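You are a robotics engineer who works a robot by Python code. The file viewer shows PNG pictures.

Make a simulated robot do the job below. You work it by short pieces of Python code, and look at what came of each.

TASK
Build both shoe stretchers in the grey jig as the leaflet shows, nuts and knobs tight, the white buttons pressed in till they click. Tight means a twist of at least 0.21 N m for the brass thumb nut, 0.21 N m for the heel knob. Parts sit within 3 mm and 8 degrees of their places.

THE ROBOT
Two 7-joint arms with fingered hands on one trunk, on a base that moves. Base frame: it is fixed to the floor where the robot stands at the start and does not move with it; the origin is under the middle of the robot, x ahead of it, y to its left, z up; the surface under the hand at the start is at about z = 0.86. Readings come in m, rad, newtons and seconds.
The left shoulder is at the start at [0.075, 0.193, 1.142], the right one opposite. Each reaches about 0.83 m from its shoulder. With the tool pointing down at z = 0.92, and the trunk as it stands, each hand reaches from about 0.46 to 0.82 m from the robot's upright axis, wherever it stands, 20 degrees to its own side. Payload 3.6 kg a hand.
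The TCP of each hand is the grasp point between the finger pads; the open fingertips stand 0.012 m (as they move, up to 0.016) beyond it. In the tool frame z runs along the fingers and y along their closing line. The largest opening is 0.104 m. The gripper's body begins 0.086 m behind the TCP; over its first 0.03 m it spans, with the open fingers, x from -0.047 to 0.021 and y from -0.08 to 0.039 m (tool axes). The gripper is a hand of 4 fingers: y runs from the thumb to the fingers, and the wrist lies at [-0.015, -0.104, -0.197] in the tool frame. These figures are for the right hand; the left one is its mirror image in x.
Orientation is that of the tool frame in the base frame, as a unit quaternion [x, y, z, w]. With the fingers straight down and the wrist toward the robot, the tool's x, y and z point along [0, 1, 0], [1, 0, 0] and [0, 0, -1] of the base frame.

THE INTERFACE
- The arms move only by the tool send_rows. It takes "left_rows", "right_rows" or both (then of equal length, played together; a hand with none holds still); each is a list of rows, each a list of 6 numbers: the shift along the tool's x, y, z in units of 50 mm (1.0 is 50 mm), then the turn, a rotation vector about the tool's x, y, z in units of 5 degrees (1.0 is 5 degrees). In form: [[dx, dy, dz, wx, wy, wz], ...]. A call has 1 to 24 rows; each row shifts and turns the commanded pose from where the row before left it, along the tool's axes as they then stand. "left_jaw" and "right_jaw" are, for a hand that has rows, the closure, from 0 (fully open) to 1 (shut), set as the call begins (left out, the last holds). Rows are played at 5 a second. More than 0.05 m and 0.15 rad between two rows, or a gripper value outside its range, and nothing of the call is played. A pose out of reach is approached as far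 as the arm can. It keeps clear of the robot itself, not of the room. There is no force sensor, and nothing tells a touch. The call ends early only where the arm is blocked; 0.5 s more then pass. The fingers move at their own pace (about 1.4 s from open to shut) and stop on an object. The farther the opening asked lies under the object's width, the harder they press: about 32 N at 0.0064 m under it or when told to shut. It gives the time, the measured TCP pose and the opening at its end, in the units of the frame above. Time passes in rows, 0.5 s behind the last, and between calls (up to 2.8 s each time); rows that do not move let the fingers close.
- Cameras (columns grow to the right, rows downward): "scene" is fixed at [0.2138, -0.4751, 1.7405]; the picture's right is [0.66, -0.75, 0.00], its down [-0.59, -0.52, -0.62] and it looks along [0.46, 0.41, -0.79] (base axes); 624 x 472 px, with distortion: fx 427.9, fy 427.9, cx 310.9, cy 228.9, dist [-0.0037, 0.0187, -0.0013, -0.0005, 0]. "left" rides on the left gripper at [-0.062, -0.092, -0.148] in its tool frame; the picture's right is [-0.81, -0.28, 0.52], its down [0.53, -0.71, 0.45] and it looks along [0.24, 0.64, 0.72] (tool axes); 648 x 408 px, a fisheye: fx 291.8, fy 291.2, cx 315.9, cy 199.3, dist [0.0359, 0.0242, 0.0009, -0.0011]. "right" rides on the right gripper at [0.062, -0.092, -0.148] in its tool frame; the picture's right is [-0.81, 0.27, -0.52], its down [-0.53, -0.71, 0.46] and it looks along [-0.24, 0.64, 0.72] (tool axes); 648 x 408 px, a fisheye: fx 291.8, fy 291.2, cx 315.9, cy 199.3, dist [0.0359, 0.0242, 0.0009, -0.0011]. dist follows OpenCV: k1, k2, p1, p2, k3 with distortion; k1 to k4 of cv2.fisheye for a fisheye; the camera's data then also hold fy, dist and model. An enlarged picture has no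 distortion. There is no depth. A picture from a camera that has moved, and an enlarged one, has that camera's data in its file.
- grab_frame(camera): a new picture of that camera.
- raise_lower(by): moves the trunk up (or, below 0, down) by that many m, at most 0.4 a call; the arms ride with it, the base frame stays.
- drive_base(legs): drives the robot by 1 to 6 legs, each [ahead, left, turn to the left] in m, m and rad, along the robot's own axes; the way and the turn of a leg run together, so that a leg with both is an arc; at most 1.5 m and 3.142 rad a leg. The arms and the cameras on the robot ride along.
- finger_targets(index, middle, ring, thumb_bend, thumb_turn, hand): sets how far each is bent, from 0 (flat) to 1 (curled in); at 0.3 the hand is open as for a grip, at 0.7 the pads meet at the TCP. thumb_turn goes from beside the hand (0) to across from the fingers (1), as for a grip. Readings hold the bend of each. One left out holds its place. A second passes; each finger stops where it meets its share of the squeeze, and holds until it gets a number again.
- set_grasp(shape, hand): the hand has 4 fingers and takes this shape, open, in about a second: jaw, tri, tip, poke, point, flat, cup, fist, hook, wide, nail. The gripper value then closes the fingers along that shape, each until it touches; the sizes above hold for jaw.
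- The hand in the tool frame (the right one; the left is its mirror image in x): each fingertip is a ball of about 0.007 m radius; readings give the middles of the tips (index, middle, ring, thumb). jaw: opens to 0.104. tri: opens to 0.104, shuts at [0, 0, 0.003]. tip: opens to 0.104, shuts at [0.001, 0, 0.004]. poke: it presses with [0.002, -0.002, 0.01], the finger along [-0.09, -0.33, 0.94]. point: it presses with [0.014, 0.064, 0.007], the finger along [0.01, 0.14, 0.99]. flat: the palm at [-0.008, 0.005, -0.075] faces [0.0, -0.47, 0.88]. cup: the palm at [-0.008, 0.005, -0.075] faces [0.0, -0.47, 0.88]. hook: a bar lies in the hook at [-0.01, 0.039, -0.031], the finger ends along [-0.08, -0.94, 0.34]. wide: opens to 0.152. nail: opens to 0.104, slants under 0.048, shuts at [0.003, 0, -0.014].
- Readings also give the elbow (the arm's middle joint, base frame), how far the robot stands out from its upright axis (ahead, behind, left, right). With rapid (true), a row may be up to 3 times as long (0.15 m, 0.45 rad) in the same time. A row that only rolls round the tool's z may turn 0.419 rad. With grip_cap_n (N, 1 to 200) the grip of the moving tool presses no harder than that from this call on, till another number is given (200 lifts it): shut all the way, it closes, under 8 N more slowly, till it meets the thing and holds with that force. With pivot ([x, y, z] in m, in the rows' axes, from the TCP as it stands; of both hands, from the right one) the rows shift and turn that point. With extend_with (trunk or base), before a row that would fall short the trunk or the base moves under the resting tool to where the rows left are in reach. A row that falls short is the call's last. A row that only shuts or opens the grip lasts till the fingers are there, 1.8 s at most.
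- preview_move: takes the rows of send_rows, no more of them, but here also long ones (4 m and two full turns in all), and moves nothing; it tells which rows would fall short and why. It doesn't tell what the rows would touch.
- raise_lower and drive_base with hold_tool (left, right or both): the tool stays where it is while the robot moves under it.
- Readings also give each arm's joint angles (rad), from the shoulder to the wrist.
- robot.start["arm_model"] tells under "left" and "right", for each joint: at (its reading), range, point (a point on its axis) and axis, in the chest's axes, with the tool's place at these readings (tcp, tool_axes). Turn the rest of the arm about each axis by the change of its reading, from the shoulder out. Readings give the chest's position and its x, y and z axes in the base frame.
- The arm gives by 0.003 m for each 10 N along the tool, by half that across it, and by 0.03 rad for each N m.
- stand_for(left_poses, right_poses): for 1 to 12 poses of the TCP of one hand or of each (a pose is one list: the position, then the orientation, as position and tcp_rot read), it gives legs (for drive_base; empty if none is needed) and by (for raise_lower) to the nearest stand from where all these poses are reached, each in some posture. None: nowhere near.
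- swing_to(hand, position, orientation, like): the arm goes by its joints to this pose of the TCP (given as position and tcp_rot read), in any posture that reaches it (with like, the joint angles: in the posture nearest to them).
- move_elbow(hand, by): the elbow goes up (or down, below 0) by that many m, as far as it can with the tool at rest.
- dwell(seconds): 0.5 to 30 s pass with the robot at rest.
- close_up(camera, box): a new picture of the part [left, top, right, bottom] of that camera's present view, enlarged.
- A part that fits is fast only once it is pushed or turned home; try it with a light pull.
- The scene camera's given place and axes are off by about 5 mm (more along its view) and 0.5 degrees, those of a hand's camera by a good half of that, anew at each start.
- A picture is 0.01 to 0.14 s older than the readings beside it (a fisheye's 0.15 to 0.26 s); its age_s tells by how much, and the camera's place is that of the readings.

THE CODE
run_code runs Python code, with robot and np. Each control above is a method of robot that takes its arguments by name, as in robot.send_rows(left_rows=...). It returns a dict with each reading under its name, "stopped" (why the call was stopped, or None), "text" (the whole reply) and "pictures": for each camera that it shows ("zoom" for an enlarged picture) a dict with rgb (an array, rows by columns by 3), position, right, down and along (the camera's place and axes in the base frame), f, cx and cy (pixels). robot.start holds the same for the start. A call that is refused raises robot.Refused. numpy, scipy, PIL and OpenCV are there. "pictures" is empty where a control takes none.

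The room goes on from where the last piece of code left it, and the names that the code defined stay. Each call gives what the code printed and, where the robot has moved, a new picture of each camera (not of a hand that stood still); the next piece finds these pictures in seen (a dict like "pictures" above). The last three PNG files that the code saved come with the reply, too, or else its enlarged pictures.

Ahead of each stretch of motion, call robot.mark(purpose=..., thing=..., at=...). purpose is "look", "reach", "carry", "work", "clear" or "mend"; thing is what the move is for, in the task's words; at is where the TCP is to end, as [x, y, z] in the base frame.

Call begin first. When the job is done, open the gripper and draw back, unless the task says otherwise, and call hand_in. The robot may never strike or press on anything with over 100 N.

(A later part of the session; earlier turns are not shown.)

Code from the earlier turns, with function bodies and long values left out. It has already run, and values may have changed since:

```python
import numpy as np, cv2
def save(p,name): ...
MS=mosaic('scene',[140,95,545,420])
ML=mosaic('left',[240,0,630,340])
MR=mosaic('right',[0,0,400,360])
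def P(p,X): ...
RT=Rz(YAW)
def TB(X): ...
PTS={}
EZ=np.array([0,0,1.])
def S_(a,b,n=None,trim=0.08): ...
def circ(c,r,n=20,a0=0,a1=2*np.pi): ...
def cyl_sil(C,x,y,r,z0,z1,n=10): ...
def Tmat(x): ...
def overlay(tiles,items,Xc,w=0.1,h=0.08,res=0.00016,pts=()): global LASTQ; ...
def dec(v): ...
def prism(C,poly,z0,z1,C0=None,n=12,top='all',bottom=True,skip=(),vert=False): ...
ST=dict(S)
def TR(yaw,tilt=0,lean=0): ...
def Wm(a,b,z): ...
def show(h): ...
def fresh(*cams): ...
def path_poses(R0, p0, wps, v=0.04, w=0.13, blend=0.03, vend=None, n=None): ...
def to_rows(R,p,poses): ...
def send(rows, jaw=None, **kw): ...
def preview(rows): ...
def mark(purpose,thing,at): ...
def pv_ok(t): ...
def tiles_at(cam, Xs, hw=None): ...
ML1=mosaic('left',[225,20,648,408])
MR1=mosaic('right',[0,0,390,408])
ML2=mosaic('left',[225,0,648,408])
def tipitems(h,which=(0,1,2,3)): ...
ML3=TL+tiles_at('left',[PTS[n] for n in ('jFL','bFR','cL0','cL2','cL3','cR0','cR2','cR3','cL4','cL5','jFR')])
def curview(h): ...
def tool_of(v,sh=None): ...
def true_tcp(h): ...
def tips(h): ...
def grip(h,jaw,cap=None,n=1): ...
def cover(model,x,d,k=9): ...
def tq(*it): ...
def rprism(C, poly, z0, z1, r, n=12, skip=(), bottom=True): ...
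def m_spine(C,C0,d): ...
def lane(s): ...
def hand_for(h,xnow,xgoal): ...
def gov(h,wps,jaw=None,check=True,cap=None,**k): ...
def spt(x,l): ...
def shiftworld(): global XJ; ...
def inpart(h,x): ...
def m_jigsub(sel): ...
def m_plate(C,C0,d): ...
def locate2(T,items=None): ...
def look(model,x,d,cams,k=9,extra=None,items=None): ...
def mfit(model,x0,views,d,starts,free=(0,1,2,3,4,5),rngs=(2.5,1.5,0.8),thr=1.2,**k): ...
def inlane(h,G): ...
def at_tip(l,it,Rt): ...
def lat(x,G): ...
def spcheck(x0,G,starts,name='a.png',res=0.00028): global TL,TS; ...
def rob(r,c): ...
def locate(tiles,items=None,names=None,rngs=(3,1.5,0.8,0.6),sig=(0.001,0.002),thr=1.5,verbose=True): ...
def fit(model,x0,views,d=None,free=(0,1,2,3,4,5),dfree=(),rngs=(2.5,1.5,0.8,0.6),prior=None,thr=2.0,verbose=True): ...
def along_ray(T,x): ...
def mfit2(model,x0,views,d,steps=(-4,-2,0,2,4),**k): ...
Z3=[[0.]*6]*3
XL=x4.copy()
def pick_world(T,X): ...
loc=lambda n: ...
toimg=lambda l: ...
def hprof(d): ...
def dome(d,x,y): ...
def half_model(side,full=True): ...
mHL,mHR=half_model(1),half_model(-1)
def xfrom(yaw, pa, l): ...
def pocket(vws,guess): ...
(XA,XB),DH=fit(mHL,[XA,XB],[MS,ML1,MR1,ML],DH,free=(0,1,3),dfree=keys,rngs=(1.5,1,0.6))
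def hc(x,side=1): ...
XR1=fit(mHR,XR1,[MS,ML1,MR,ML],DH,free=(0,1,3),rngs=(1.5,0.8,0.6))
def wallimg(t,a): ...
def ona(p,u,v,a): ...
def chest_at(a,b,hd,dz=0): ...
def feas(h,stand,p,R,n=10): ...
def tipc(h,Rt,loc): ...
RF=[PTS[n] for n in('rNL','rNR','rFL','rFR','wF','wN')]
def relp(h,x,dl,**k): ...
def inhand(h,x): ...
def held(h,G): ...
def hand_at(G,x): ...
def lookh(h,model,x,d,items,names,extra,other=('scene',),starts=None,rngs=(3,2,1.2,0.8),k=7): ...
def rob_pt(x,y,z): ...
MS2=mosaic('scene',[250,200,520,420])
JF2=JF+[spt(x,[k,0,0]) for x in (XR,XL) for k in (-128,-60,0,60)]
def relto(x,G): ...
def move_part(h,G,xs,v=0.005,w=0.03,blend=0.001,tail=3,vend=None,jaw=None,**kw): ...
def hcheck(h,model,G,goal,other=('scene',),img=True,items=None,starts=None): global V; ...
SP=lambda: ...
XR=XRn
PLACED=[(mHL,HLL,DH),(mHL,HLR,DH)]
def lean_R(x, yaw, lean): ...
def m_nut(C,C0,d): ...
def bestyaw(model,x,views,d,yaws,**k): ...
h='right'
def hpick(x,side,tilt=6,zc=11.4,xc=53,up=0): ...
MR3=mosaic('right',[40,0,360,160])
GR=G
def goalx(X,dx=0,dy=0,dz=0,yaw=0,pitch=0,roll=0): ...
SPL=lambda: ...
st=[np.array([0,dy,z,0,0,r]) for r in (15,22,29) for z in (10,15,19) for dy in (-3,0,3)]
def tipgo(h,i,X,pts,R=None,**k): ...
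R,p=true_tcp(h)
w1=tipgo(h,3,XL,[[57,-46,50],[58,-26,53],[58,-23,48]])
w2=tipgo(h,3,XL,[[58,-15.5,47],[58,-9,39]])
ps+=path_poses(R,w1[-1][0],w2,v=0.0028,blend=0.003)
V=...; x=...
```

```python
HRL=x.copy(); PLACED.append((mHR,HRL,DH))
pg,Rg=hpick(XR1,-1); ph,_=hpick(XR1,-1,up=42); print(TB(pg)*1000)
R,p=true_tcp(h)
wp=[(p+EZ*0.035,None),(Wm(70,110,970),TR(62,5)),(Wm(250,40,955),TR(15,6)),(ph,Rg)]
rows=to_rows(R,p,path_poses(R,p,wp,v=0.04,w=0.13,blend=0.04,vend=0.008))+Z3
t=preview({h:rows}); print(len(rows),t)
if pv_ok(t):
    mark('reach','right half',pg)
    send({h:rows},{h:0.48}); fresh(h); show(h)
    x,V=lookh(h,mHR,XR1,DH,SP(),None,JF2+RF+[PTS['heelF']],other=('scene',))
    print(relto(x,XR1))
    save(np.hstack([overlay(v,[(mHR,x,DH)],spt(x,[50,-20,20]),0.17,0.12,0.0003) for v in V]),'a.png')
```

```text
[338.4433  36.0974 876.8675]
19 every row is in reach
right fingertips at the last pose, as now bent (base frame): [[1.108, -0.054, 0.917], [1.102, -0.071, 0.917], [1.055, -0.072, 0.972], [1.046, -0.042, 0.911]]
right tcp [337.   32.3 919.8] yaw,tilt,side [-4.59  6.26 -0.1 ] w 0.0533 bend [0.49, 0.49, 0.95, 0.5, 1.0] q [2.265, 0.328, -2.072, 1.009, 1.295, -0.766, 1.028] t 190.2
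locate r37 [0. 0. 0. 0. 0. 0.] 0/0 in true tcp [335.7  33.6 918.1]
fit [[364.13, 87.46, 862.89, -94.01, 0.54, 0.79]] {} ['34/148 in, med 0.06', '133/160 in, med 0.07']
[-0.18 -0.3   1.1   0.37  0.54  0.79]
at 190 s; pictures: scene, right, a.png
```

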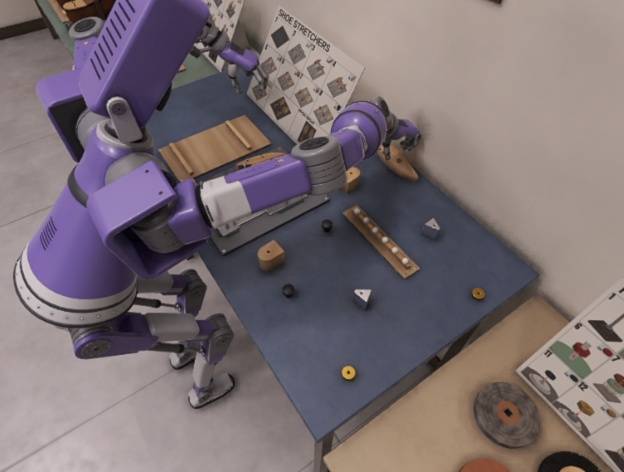

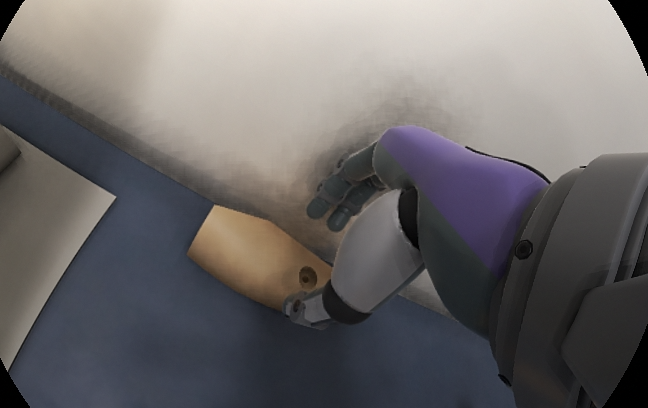

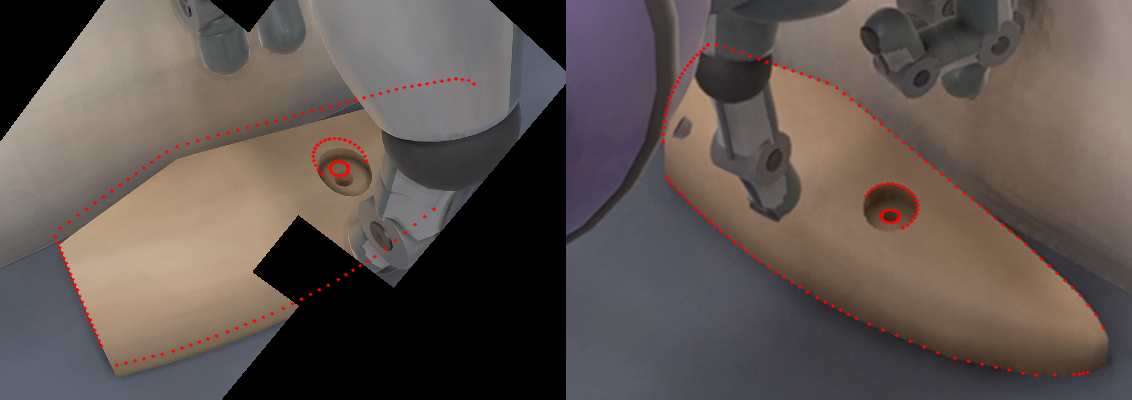

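```python
T=tiles_at(h,list(cover(mHR,XR1,DH,3))+[spt(XR1,[50,-45,0]),spt(XR1,[30,-45,0]),spt(XR1,[65,-21,26])])
xs=mfit(mHR,XR1,[V[1]],DH,[np.zeros(6)],free=(0,1,3)); print(relto(xs,XR1))
xh=mfit(mHR,XR1,[T],DH,[np.array([a,0,z,0,0,0]) for a in (-4,-2,0) for z in (-3,0)],rngs=(4,2.5,1.5,0.8),prior=[5,5,5,1,1,1]); print(relto(xh,XR1))
xh2=mfit(mHR,XR1,[T],DH,[np.array([a,0,0,0,0,0]) for a in (-5,-3,0)],rngs=(4,2.5,1.5,0.8),free=(0,1,3)); print(relto(xh2,XR1))
print(inpart(h,xh))
save(np.hstack([overlay(T,[(mHR,y,DH)]+tipitems(h,(0,1,3)),spt(x,[45,-20,25]),0.15,0.13,0.0002) for y in (xh,xh2)]),'a.png')
save(overlay(tiles_at('scene',list(tips(h))),tipitems(h,(0,1,3)),tips(h)[[0,1,3]].mean(0),0.12,0.1,0.0002),'b.png')
```

```text
fit [[364.35, 87.23, 861.79, -94.3, 0.0, 0.0]] {} ['127/160 in, med 0.07']
[ 0.04 -0.06  0.    0.08  0.    0.  ]
fit [[361.9, 86.63, 859.41, -94.8, -0.6, 0.01]] {} ['123/154 in, med 0.06']
[ 0.82 -2.45 -2.38 -0.42 -0.6   0.01]
fit [[360.15, 87.2, 861.79, -94.46, 0.0, 0.0]] {} ['84/148 in, med 0.09']
[ 0.39 -4.25  0.   -0.08  0.    0.  ]
[[ 46.   12.   57.7]
 [ 64.7  12.8  58. ]
 [ 81.5 -34.  111.6]
 [ 56.1 -56.2  51.5]]
at 190 s; pictures: a.png, b.png
```

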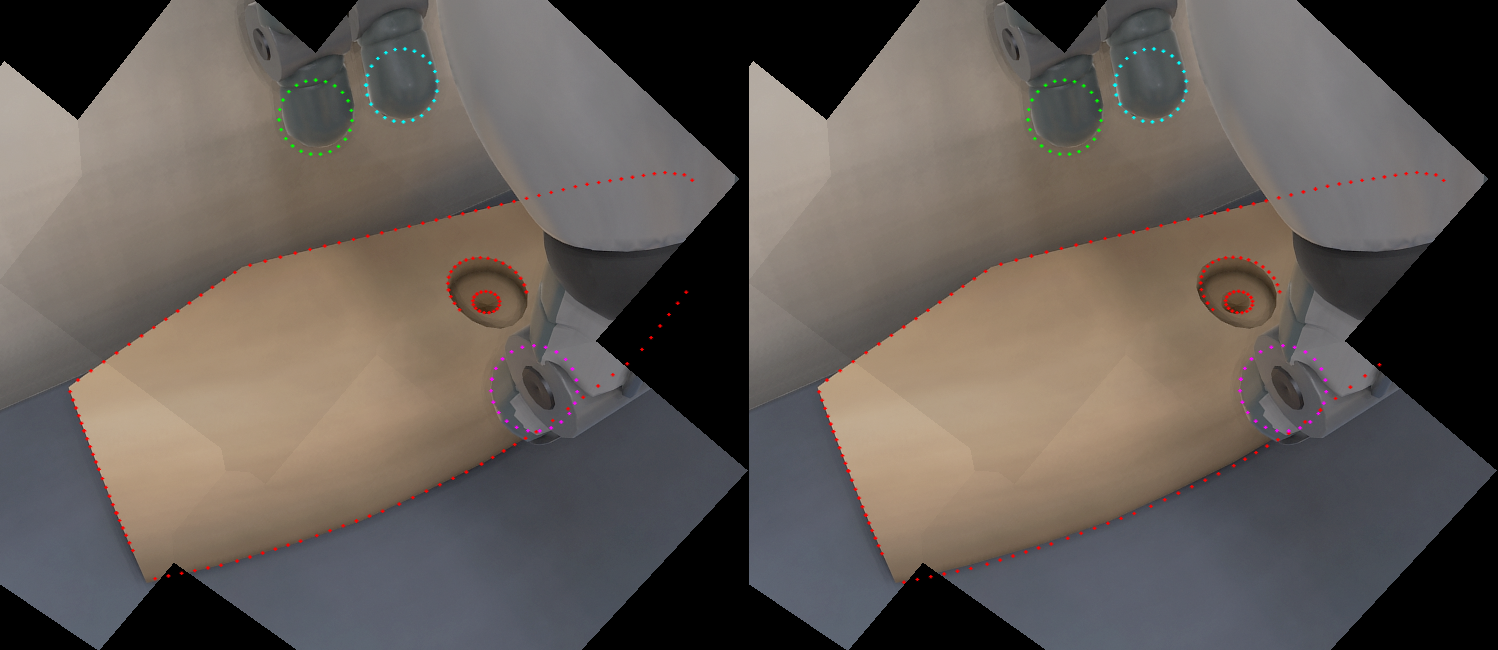

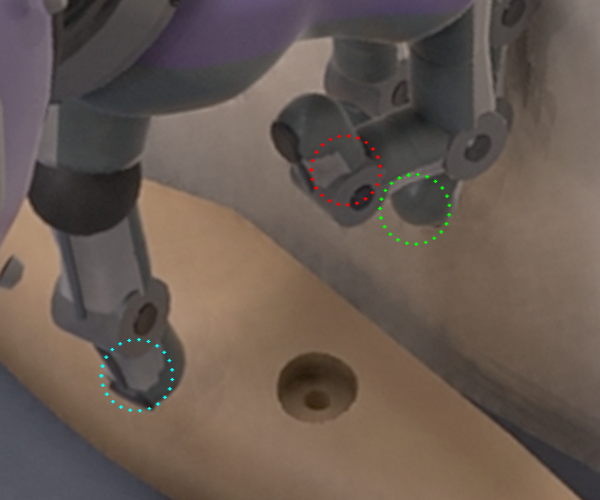

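```python
locate(T,[(mHR,XR1,DH)],[],rngs=(5,4,2.5,1.5,0.8),sig=(0.002,0.003)); print(inpart(h,XR1))
relp(h,XR1,[-1.8,0.3,-43.0],v=0.012,hold=3)
T=tiles_at(h,list(cover(mHR,XR1,DH,3))+[spt(XR1,[50,-45,0]),spt(XR1,[30,-45,0])])
locate(T,[(mHR,XR1,DH)],[],rngs=(5,4,2.5,1.5,0.8),sig=(0.002,0.003)); print(inpart(h,XR1))
save(overlay(T,[(mHR,XR1,DH)]+tipitems(h,(0,1,3)),spt(x,[45,-20,25]),0.15,0.13,0.0002),'a.png')
```

```text
locate r37 [ 1.4 -2.7  0.8  1.3 -0.6  0.5] 119/123 in true tcp [338.6  33.7 919.8]
[[ 46.   12.   57.5]
 [ 64.7  12.8  58. ]
 [ 80.7 -34.2 111.8]
 [ 55.6 -56.2  51.4]]
right tcp [337.8  34.2 875.6] yaw,tilt,side [-4.59  6.26 -0.1 ] w 0.0538 bend [0.49, 0.49, 0.95, 0.49, 1.0] q [2.189, 0.297, -2.107, 0.965, 1.246, -0.702, 1.086] t 192.5
locate r38 [ 0.2 -0.7  0.4  0.1  0.3  0.5] 77/85 in true tcp [338.7  36.5 876.6]
[[ 43.2  11.9  14.3]
 [ 60.9  11.9  14.3]
 [ 77.8 -34.4  68.5]
 [ 52.8 -56.4   8.2]]
at 192 s; pictures: scene, right, a.png
```

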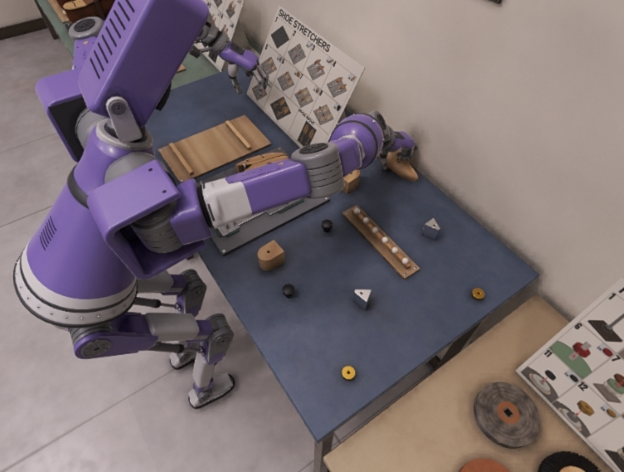

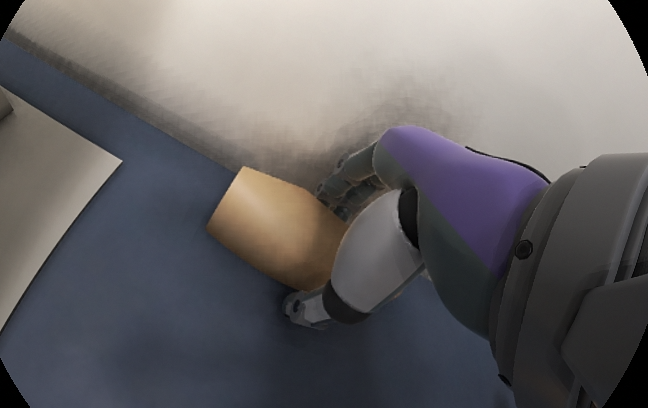

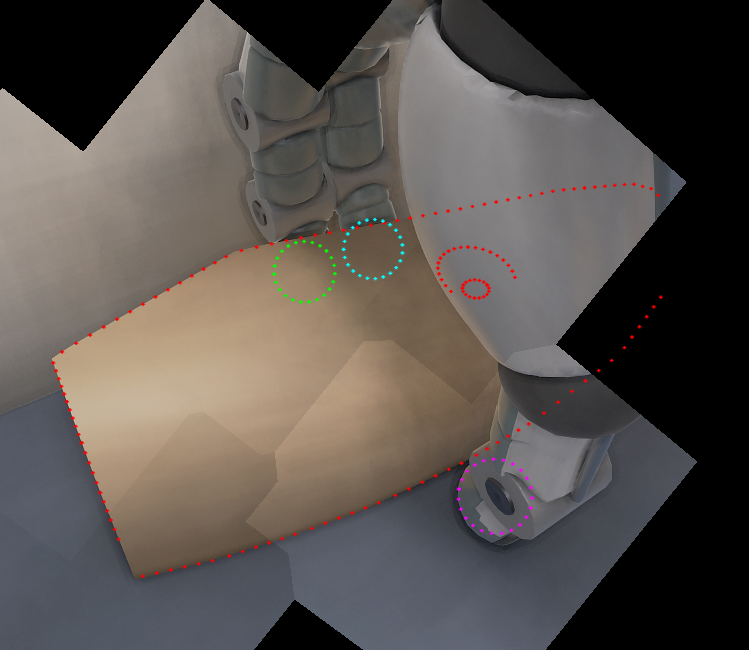

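```python
grip(h,1.0,cap=15); print(inpart(h,XR1))
T=tiles_at(h,list(cover(mHR,XR1,DH,3))+[spt(XR1,[50,-45,0]),spt(XR1,[30,-45,0])])
x=mfit(mHR,XR1,[T],DH,[np.array([a,0,0,0,0,0]) for a in (-4,-2,0)],prior=[3,3,1,1,1,1]); print(relto(x,XR1),inpart(h,x))
G=inhand(h,x); print(relto(held(h,GR),x))
assert 0.028<ST['right_width']<0.037
gr=goalx(XR,dy=-0.3)
R,p=true_tcp(h); w2=goalx(gr,dx=25,dy=-18,dz=62,yaw=-8); w3=goalx(gr,dy=-2,dz=44)
wp=[(p+RT@np.array([-0.006,0,0.03]),None),(Wm(280,30,948),TR(5,6)),hand_at(G,w2),hand_at(G,w3)]
rows=to_rows(R,p,path_poses(R,p,wp,v=0.035,w=0.12,blend=0.025,vend=0.006))+Z3
t=preview({h:rows}); print(len(rows),t)
if pv_ok(t):
    mark('carry','right half',hand_at(G,goalx(gr,dz=30))[0])
    send({h:rows}); fresh(h); show(h)
    x=hcheck(h,mHR,G,XR,other=('scene','left'))
```

```text
right tcp [338.1  34.  875.4] yaw,tilt,side [-4.58  6.2  -0.2 ] w 0.0348 bend [0.57, 0.58, 0.98, 0.55, 1.0] q [2.189, 0.297, -2.105, 0.962, 1.248, -0.702, 1.082] t 194.0
[[0.0084, 0.0225, 0.0039], [-0.0086, 0.0228, 0.003], [-0.0248, -0.0076, -0.0602], [-0.0001, -0.0271, 0.0026]]
[[ 44.4   0.4  12.8]
 [ 61.4   0.6  13.7]
 [ 77.5 -36.4  73.3]
 [ 52.8 -49.    8.7]]
fit [[361.98, 87.21, 861.77, -94.2, -0.28, 0.41]] {} ['69/154 in, med 0.02']
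[ 0.24 -2.42 -0.02  0.18 -0.28  0.41] [[ 44.2   2.8  12.6]
 [ 61.2   2.9  13.4]
 [ 77.5 -33.7  73.1]
 [ 52.5 -46.7   8.8]]
[-1.96 -0.04 -1.19 -0.22 -0.55  1.13]
21 every row is in reach
right fingertips at the last pose, as now bent (base frame): [[0.751, 0.09, 0.935], [0.768, 0.086, 0.936], [0.775, 0.047, 0.995], [0.747, 0.04, 0.931]]
right tcp [ -3.5  67.5 936.1] yaw,tilt,side [89.77  5.73  0.39] w 0.034 bend [0.58, 0.58, 1.0, 0.55, 1.0] q [2.309, 1.042, -1.895, 2.084, 2.114, -0.796, -0.792] t 198.3
locate r40 [ 0.3 -0.   0.6  2.5 -0.6 -3.3] 524/738 in true tcp [ -2.7  67.7 936.6]
locate l71 [ 0.5  0.4  1.2 -0.1  1.6 -1.1] 623/773 in true tcp [ 80.4 419.2 998. ]
fit [[-55.25, 87.18, 923.13, 0.57, -0.11, 1.79]] {} ['68/148 in, med 0.15', '98/176 in, med 0.17', '103/124 in, med 0.04']
rel [ 1.02 -2.61 44.45  0.33 -0.11  1.79] in-hand change [-0.03 -0.47  0.6   0.44 -0.11  1.65] [[0.0084, 0.0225, 0.0039], [-0.0093, 0.0233, 0.0035], [-0.0245, -0.0035, -0.0659], [-0.0012, -0.0275, 0.0036]]
at 198 s; pictures: scene, right, a.png
```

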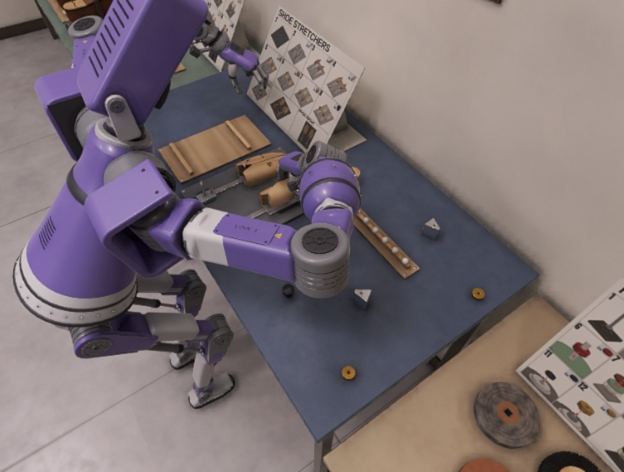

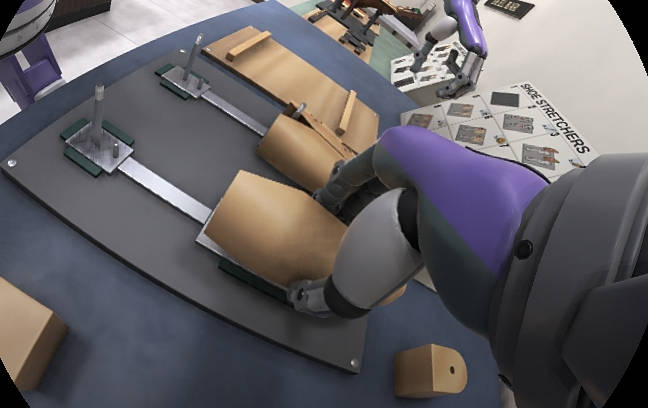

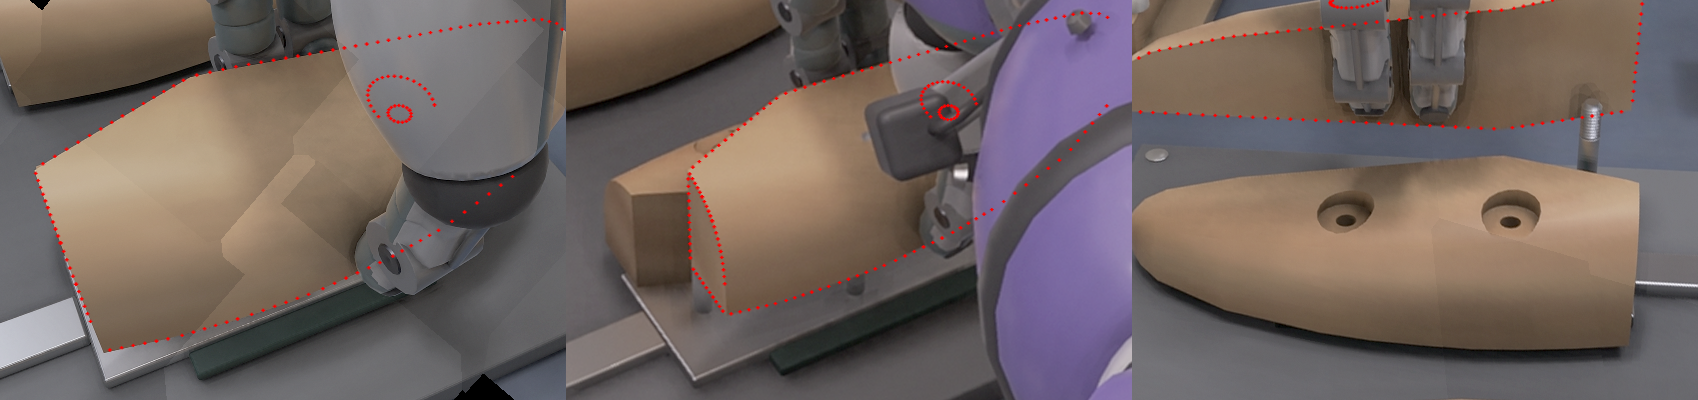

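```python
G=inhand(h,x)
move_part(h,G,[goalx(XR,dy=-1.5,dz=37,roll=-4),goalx(XR,dy=-1.3,dz=29.8,roll=-5)],v=0.004)
x=hcheck(h,mHR,G,XR,other=('scene','left'))
xo=mfit(mHR,x,V[1:],DH,[np.zeros(6)]); print(relto(xo,XR))
xo=mfit(mHR,x,V[:1],DH,[np.zeros(6)]); print(relto(xo,XR)); print(inpart(h,XR))
```

```text
right tcp [ -3.6  70.9 925.4] yaw,tilt,side [89.81 -0.88  0.58] w 0.0343 bend [0.58, 0.58, 1.0, 0.56, 1.0] q [2.347, 0.958, -1.941, 2.089, 1.997, -0.822, -0.644] t 200.4
locate r41 [ 1.4 -1.5 -0.1  1.7 -0.4 -1.7] 516/703 in true tcp [ -3.8  71.6 925. ]
locate l72 [ 0.6  0.3  1.2 -0.1  1.2 -0.7] 631/793 in true tcp [ 80.3 419.2 998.1]
fit [[-56.33, 89.21, 909.83, 0.6, 0.57, -5.0]] {} ['74/148 in, med 0.11', '90/176 in, med 0.11', '88/130 in, med 0.07']
rel [-0.05 -0.57 31.16  0.36  0.57 -5.  ] in-hand change [ 0.11 -0.26  0.28  0.13  0.35 -0.07] [[0.0078, 0.0225, 0.0042], [-0.0093, 0.0233, 0.0035], [-0.0245, -0.0035, -0.0659], [-0.0012, -0.0275, 0.0036]]
fit [[-56.3, 89.28, 909.88, 0.62, 0.56, -5.02]] {} ['92/176 in, med 0.10', '90/130 in, med 0.07']
[-0.02 -0.5  31.2   0.38  0.56 -5.02]
fit [[-57.48, 89.2, 911.11, 1.28, 1.84, -3.49]] {} ['74/148 in, med 0.04']
[-1.2  -0.58 32.43  1.04  1.84 -3.49]
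[[ 44.7   4.1  41.8]
 [ 61.8   4.8  42.4]
 [ 77.5 -21.1 112. ]
 [ 53.4 -45.9  43.1]]
at 200 s; pictures: scene, right, a.png
```

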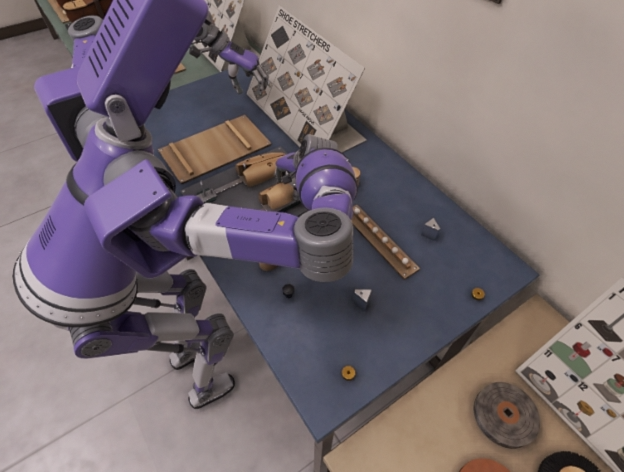

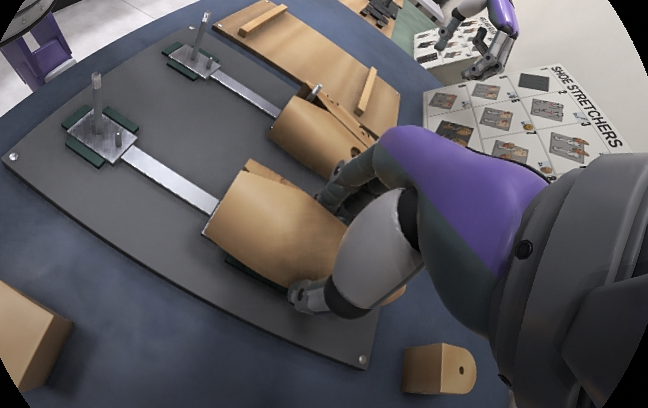

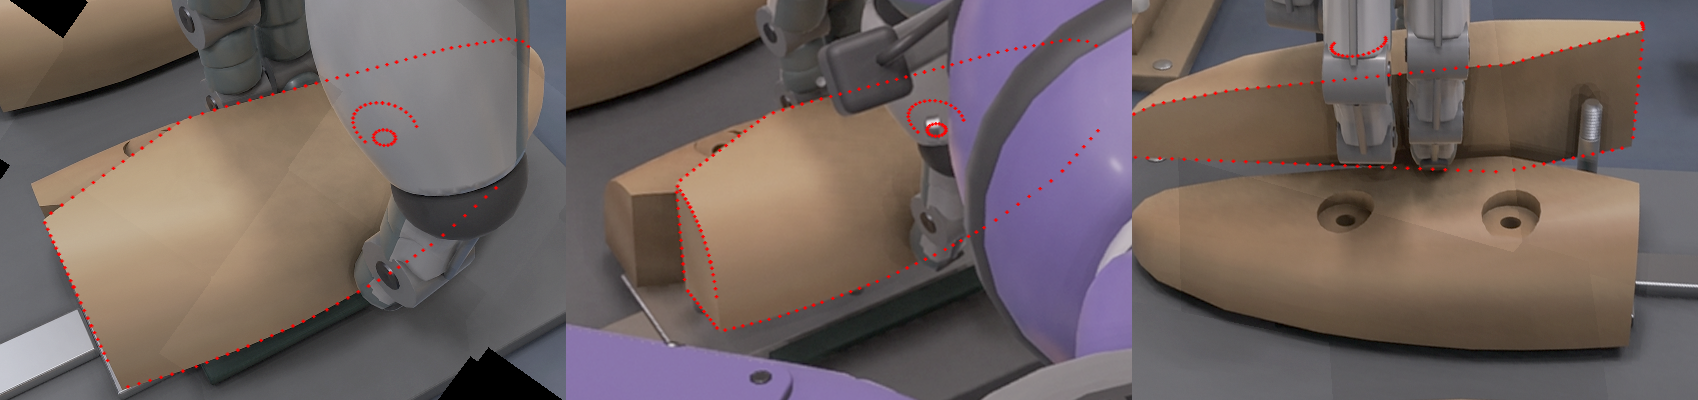

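```python
relp(h,XR,[0,-1.2,-0.5],n=1,hold=1)
grip(h,0.54,n=3)
x,V=lookh(h,mHR,goalx(XR,dz=0.3),DH,SP(),None,JF2,other=('scene','left'),starts=[np.array([0,0,z,0,0,r]) for z,r in ((0,0),(4,0),(9,0),(14,0),(4,6),(9,8),(12,14),(15,24),(19,28))],rngs=(4,2.5,1.2,0.8))
print(relto(x,XR),inpart(h,XR))
for pin in ([92.1,-13,14.2],[43.1,-16,14.2]):
    R,p=Tmat(x); print(np.round((spt(XR,pin)-p)@R*1000,1))
save(np.hstack([overlay(v,[(mHR,x,DH)],spt(XR,[50,0,20]),0.17,0.12,0.0003) for v in V]),'a.png')
```

```text
right tcp [ -4.1  69.  923.8] yaw,tilt,side [89.81 -0.88  0.58] w 0.0338 bend [0.58, 0.57, 1.0, 0.55, 1.0] q [2.347, 0.963, -1.941, 2.093, 1.997, -0.822, -0.646] t 200.9
right tcp [ -3.1  68.3 924.6] yaw,tilt,side [89.7  -0.64  0.49] w 0.0479 bend [0.5, 0.51, 0.95, 0.52, 1.0] q [2.346, 0.967, -1.937, 2.091, 1.998, -0.824, -0.651] t 202.9
[[0.009, 0.032, 0.0037], [-0.0088, 0.0309, 0.0046], [-0.0254, -0.0074, -0.0564], [-0.0005, -0.0317, 0.0029]]
locate r43 [ 1.2 -0.3  0.9  1.5 -0.9 -1.5] 580/805 in true tcp [ -3.8  69.6 925.1]
locate l73 [ 1.4 -0.   1.  -1.7 -1.  -1.4] 552/839 in true tcp [ 79.8 418.8 998.1]
fit [[-56.52, 89.63, 878.78, 0.77, 0.06, 0.45]] {} ['105/148 in, med 0.12', '102/176 in, med 0.08', '40/130 in, med 0.42']
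[-0.24 -0.15  0.11  0.53  0.06  0.45] [[ 43.7  11.6  42.4]
 [ 61.4  10.4  41.4]
 [ 78.4 -27.3 102.7]
 [ 52.7 -52.1  43.9]]
[ 92.2 -13.6  14.3]
[ 43.2 -16.1  14.3]
at 203 s; pictures: scene, right, a.png
```

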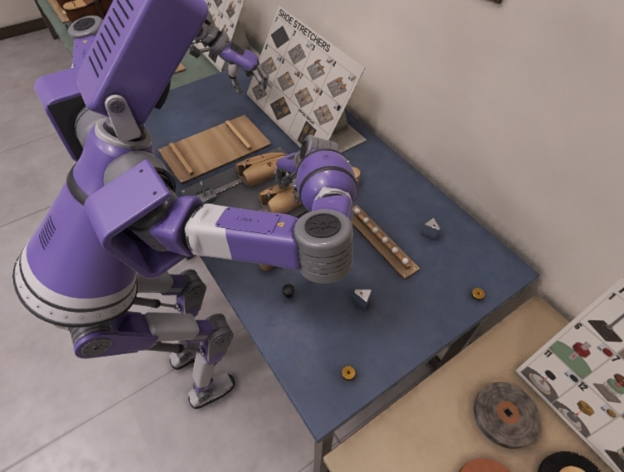

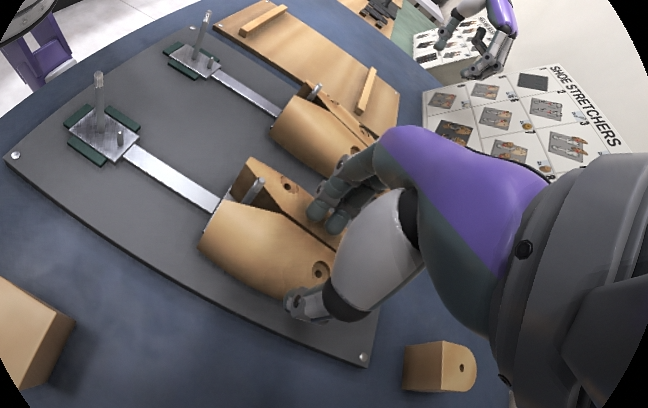

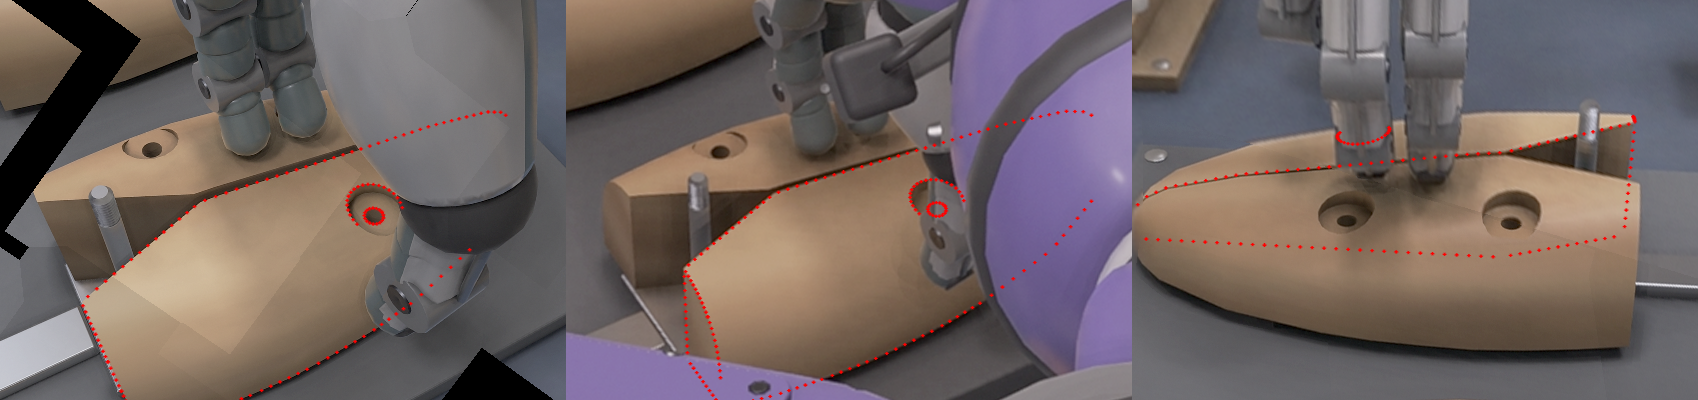

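```python
HRR=x.copy(); PLACED.append((mHR,HRR,DH))
def m_wedge(C,C0,d):
    return prism(C,[(d['xb'],-d['wb']),(d['xa'],-d['wa']),(d['xa'],d['wa']),(d['xb'],d['wb'])],0,d['h'],n=[14,4,14,14],top='all',vert='all')+[circ([0,0,d['h']],d['r'],18)]
DW=dict(xb=-18,wb=16.5,xa=15.5,wa=2.5,h=45.5,r=3.9)
print(TB(PTS['wN'])*1000,TB(PTS['wF'])*1000,TB(PTS['heelN'])*1000,TB(PTS['heelF'])*1000)
fresh('scene'); 
def sees(T,X): return any(10<a<t['rgb'].shape[1]-10 and 10<b<t['rgb'].shape[0]-10 for t in T for a,b in P(t,X) if (X-t['position'])@t['along']>0)
ALL=dict(MS=MS,ML=ML,MR=MR,ML1=ML1,MR1=MR1,ML2=ML2,ML3=ML3,MS2=MS2,MR3=MR3)
for n in ('wN','wF','heelN','heelF'):
    print(n,[(k,int(np.linalg.norm(T[0]['position']-PTS[n])*1000)) for k,T in ALL.items() if sees(T,PTS[n])])
XW1=np.r_[TB(PTS['wN'])[:2]*1000,861.8,117,0,0]; XW2=np.r_[TB(PTS['wF'])[:2]*1000,861.8,-84,0,0]
ims=[]
for X,n in ((XW1,'wN'),(XW2,'wF')):
    row=[overlay(T,[(m_wedge,X,DW)],spt(X,[0,0,23]),0.07,0.08,0.00025) for k,T in ALL.items() if sees(T,PTS[n])][:7]
    row+=[row[0]*0]*(7-len(row)); ims.append(np.hstack(row))
save(np.vstack(ims),'a.png')
```

```text
[ -28.1149 -266.401   907.4294] [ 243.9086 -217.0406  907.5524] [-144.6426  -54.0138  909.1878] [180.331   45.9203 909.1069]
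wN [('MS', 965), ('ML', 605), ('MR', 437), ('ML1', 528), ('MR1', 354), ('MS2', 965), ('MR3', 322)]
wF [('MS', 1112), ('ML', 752), ('MR', 663), ('ML1', 605), ('MR1', 549), ('ML2', 686), ('ML3', 670), ('MS2', 1112), ('MR3', 581)]
heelN [('MS', 1020), ('ML', 466), ('MR', 409), ('ML1', 432), ('MR1', 364), ('MS2', 1020), ('MR3', 331)]
heelF [('MS', 1193), ('ML', 647), ('MR', 673), ('ML1', 506), ('MR1', 577), ('ML2', 469), ('ML3', 445)]
at 203 s; pictures: a.png
```

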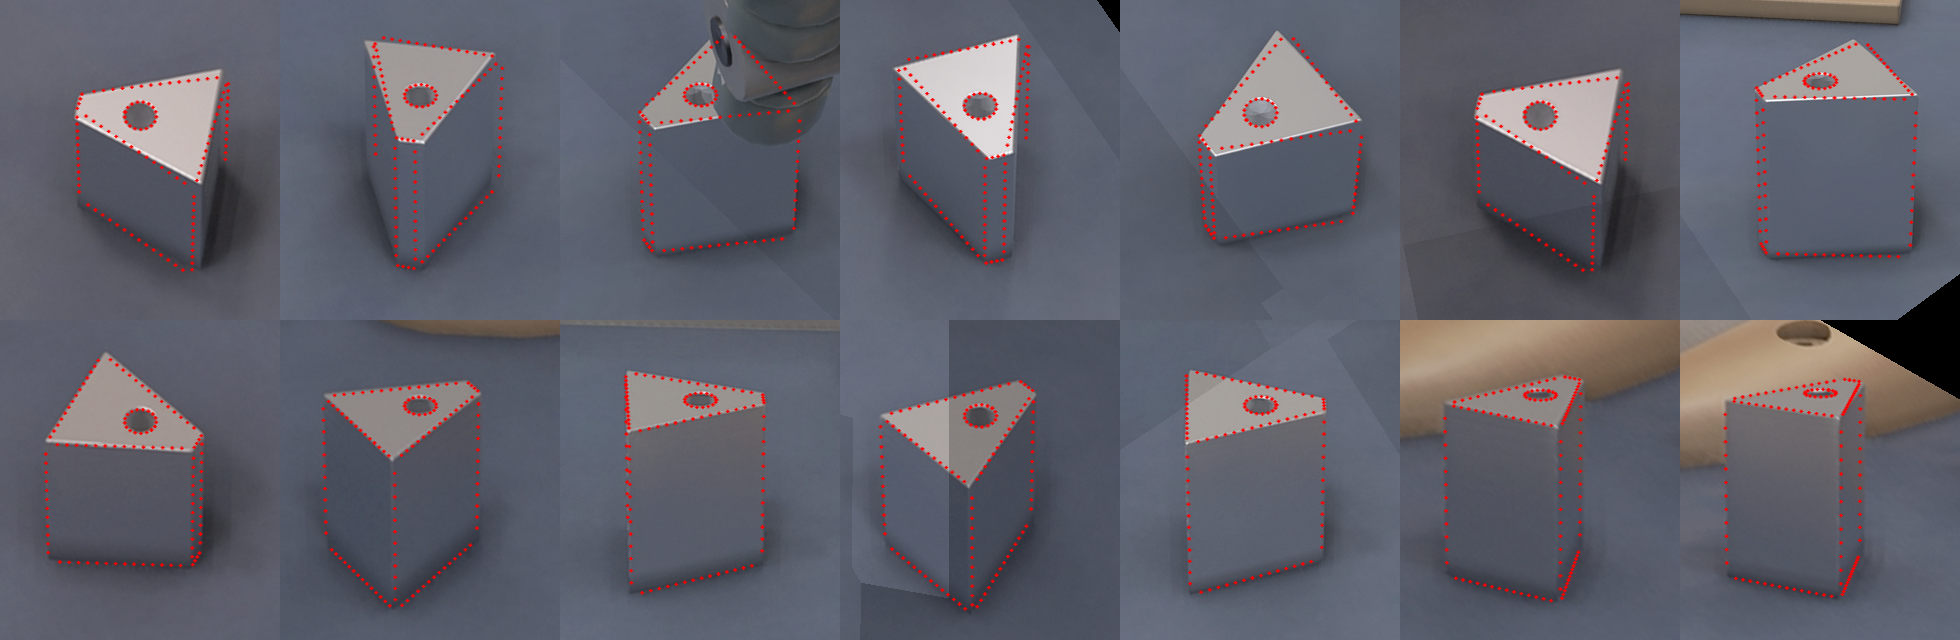

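```python
XW1[3]=124
vs=[ALL[k] for k in ('MS','ML','ML1','MR1','MR3')]
(XW1,DW)=fit(m_wedge,XW1,vs,DW,free=(0,1,3),dfree=('xb','wb','xa','wa','h','r'),rngs=(2,1.2,0.7,0.5),thr=1.5)
XW2=fit(m_wedge,XW2,[ALL[k] for k in ('MS','ML','MR','ML1','MR1','ML2','MR3')],DW,free=(0,1,3),rngs=(2,1.2,0.7,0.5),thr=1.5)
def m_heel(C,C0,d):
    w=d['w'];xc=d['xc'];xf=d['xf'];hh=d['h'];rl=d['rl']
    t=np.linspace(np.pi/2,3*np.pi/2,25); arc=np.c_[xc+rl*np.cos(t),w*np.sin(t),0*t]
    L=prism(C,[(xc,-w),(xf,-d['wf']),(xf,d['wf']),(xc,w)],0,hh,n=14,skip=(3,))+[arc+[0,0,hh],circ([0,0,hh],d['r'],18)]
    for s in (-1,1):
        a=np.array([xf,s*d['wf']]); v1=dec(C[0]-xf); v2=dec(s*(C[1]-s*w))
        if max(v1,v2)>0: L.append(S_([*a,0],[*a,hh],12))
    c=(C[:2]-[xc,0])/[rl,w]; az=np.arctan2(c[1],c[0]); s_=np.arccos(min(1,1/np.linalg.norm(c)))
    for k in (-1,1):
        th=az+k*s_
        if dec(np.cos(th))<0: L.append(S_([xc+rl*np.cos(th),w*np.sin(th),0],[xc+rl*np.cos(th),w*np.sin(th),hh],12))
    for i in range(0,24,4):
        tm=t[i+2]
        if dec(np.cos(tm-az))>0.3: L.append(arc[i:i+5])
    return L
DE=dict(w=22,wf=22,xc=-5,rl=22,xf=31.2,h=47.4,r=3.8)
XH1=np.r_[TB(PTS['heelN'])[:2]*1000,861.8,3,0,0]; XH2=np.r_[TB(PTS['heelF'])[:2]*1000,861.8,180,0,0]
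ims=[]
for X,n in ((XH1,'heelN'),(XH2,'heelF')):
    row=[overlay(T,[(m_heel,X,DE)],spt(X,[0,0,23]),0.08,0.09,0.0003) for k,T in ALL.items() if sees(T,PTS[n])][:7]
    row+=[row[0]*0]*(7-len(row)); ims.append(np.hstack(row))
save(np.vstack(ims),'a.png')
```

```text
fit [[-28.08, -266.38, 861.8, 123.25, 0.0, 0.0]] {'xb': -17.83, 'wb': 16.4, 'xa': 15.77, 'wa': 3.31, 'h': 45.43, 'r': 3.8} ['87/114 in, med 0.18', '106/144 in, med 0.09', '65/130 in, med 0.27', '102/118 in, med 0.07', '104/118 in, med 0.11']
fit [[243.96, -216.83, 861.8, -85.6, 0.0, 0.0]] {} ['90/118 in, med 0.16', '72/128 in, med 0.25', '67/102 in, med 0.23', '83/128 in, med 0.19', '62/102 in, med 0.26', '61/128 in, med 0.29', '83/114 in, med 0.20']
at 203 s; pictures: a.png
```

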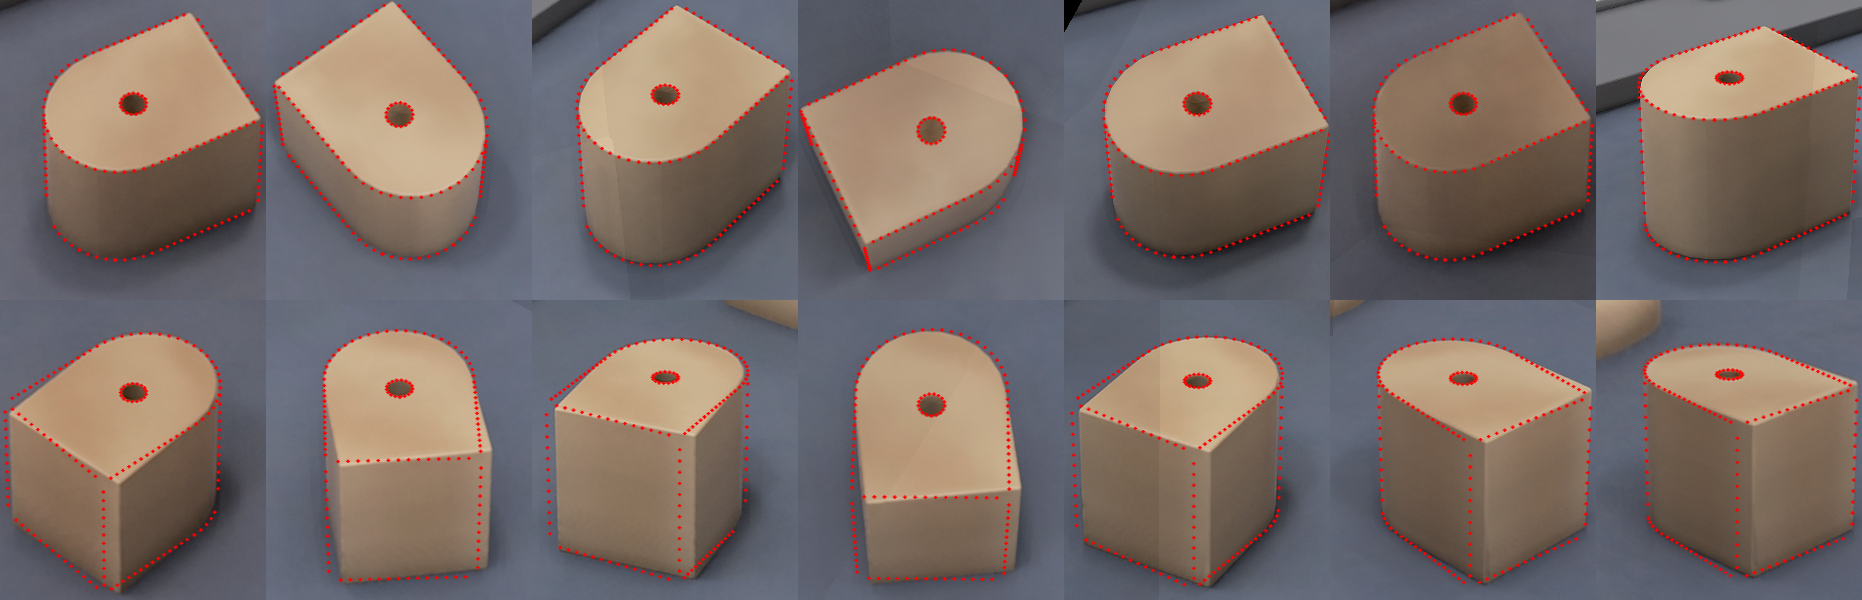

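```python
XH2[3]=186
xs,DE=fit(m_heel,np.array([XH1,XH2]),[ALL[k] for k in ('MS','ML','MR','ML1','MR1')],DE,free=(0,1,3),dfree=('w','wf','xc','rl','xf','h','r'),rngs=(2,1.2,0.7,0.5),thr=1.5)
XH1,XH2=xs
def m_knob(C,C0,d):
    P_=[(d['R']*np.cos(a),d['R']*np.sin(a)) for a in (np.arange(8)+0.5)*np.pi/4]
    L=prism(C,P_,d['z0'],d['z1'],n=6,top='all',vert='all')
    az=np.arctan2(C[1],C[0]); az=dec(az)
    L+=[circ([0,0,0],d['r'],12,az-1.4,az+1.4)]+cyl_sil(C,0,0,d['r'],0.5,5,4)
    return L
DK=dict(R=15,z0=15,z1=27,r=7)
XK1=np.array([-160,-150,861.8,0,0,0.]); XK2=np.array([30,-52,861.8,0,0,0.])
ims=[]
for X in (XK1,XK2):
    c=spt(X,[0,0,16]); row=[overlay(T,[(m_knob,X,DK)],c,0.055,0.055,0.0002) for k,T in ALL.items() if sees(T,c)][:7]; print([k for k,T in ALL.items() if sees(T,c)])
    row+=[row[0]*0]*(7-len(row)); ims.append(np.hstack(row))
save(np.vstack(ims),'a.png')
```

```text
fit [[-144.62, -53.99, 861.8, 3.41, 0.0, 0.0], [180.44, 45.95, 861.8, 186.89, 0.0, 0.0]] {'w': 21.87, 'wf': 21.78, 'xc': -2.64, 'rl': 24.17, 'xf': 30.87, 'h': 47.14, 'r': 3.7} ['134/138 in, med 0.08', '139/143 in, med 0.07', '132/143 in, med 0.10', '95/145 in, med 0.24', '114/138 in, med 0.19', '138/154 in, med 0.15', '112/135 in, med 0.08', '113/149 in, med 0.18', '113/135 in, med 0.14', '126/149 in, med 0.17']
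['MS', 'ML', 'MR', 'ML1', 'MR1', 'MS2', 'MR3']
['MS', 'ML', 'MR', 'ML1', 'MR1', 'ML2', 'ML3', 'MS2', 'MR3']
at 203 s; pictures: a.png
```

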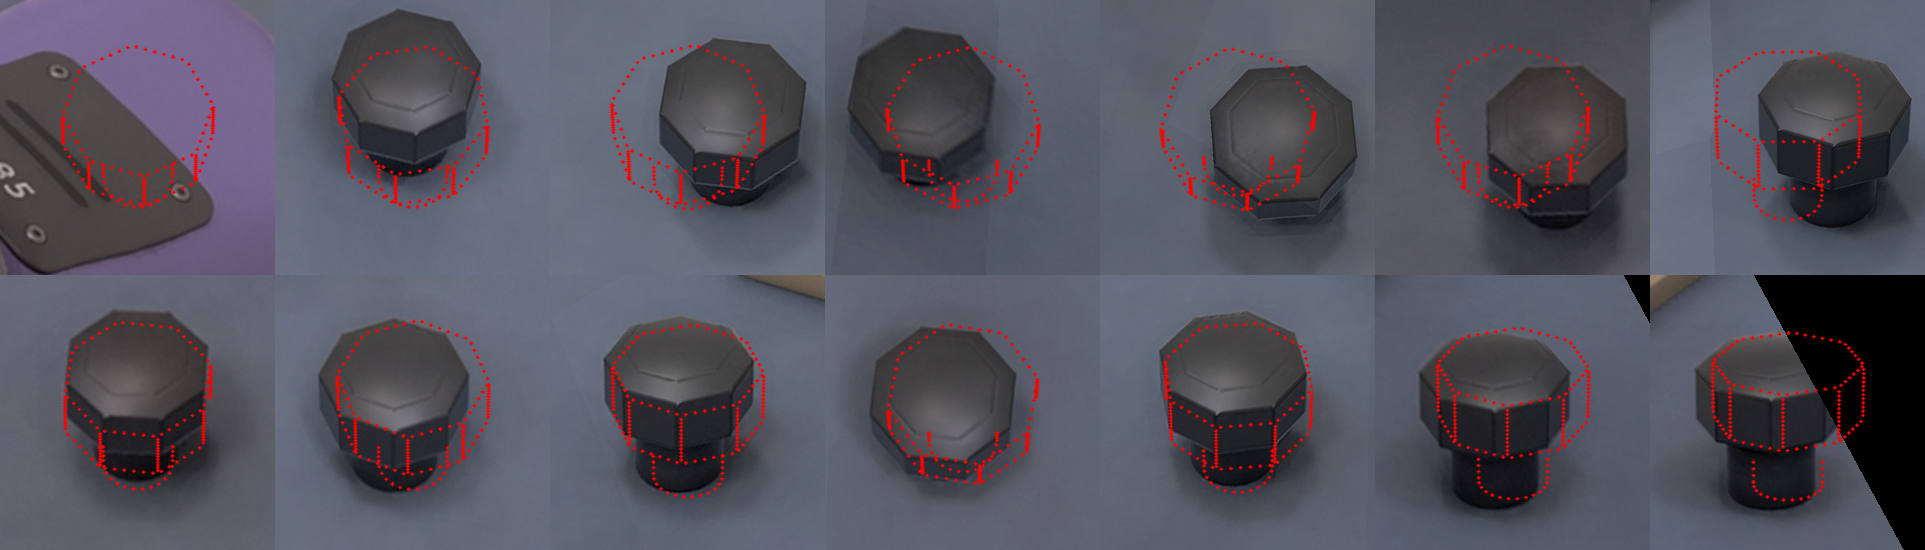

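```python
DK=dict(R=15,z0=16,z1=26.5,r=8.3)
vk1=[ALL[k] for k in ('ML','MR','ML1','MR1','MS2','MR3')]; vk2=[ALL[k] for k in ('MS','ML','MR','ML1','MR1','ML2','MR3')]
XK1=mfit(m_knob,[-156,-159,861.8,0,0,0],vk1,DK,[[0,0,0,y,0,0] for y in (0,11,22,33)],free=(0,1,3),rngs=(3,2,1.2,0.8))
XK2=mfit(m_knob,[33,-49,861.8,0,0,0],vk2,DK,[[0,0,0,y,0,0] for y in (0,11,22,33)],free=(0,1,3),rngs=(3,2,1.2,0.8))
XK1,DK=fit(m_knob,XK1,vk1,DK,free=(0,1,3),dfree=('R','z0','z1','r'),rngs=(1.5,1,0.6,0.5),thr=1.2)
XK2,DK2=fit(m_knob,XK2,vk2,DK,free=(0,1,3),dfree=('R','z0','z1','r'),rngs=(1.5,1,0.6,0.5),thr=1.2)
ims=[]
for X,vv in ((XK1,vk1),(XK2,vk2)):
    c=spt(X,[0,0,16]); row=[overlay(T,[(m_knob,X,DK)],c,0.045,0.045,0.00016) for T in vv][:7]
    row+=[row[0]*0]*(7-len(row)); ims.append(np.hstack(row))
save(np.vstack(ims),'a.png')
c=Wm(122,-153,882)
save(np.vstack([overlay(ALL[k],[],c,0.27,0.11,0.0002) for k in ('MR3','ML2')]),'b.png')
```

```text
fit [[-153.71, -156.74, 861.8, 19.94, 0.0, 0.0]] {} ['73/146 in, med 0.29', '92/146 in, med 0.22', '39/146 in, med 0.57', '109/146 in, med 0.11', '70/146 in, med 0.31', '120/152 in, med 0.18']
fit [[32.31, -48.78, 861.8, 47.24, 0.0, 0.0]] {} ['82/146 in, med 0.26', '89/152 in, med 0.22', '95/152 in, med 0.17', '111/146 in, med 0.19', '96/146 in, med 0.16', '58/152 in, med 0.39', '98/152 in, med 0.16']
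fit [[-153.69, -156.69, 861.8, 20.51, 0.0, 0.0]] {'R': 14.9, 'z0': 15.75, 'z1': 26.58, 'r': 8.94} ['93/146 in, med 0.15', '109/146 in, med 0.12', '49/146 in, med 0.44', '107/146 in, med 0.19', '93/146 in, med 0.24', '136/152 in, med 0.09']
fit [[32.32, -48.73, 861.8, 47.28, 0.0, 0.0]] {'R': 14.83, 'z0': 15.62, 'z1': 26.89, 'r': 8.83} ['119/146 in, med 0.19', '107/152 in, med 0.15', '127/152 in, med 0.14', '95/146 in, med 0.16', '120/146 in, med 0.17', '88/152 in, med 0.28', '126/152 in, med 0.12']
at 203 s; pictures: a.png, b.png
```

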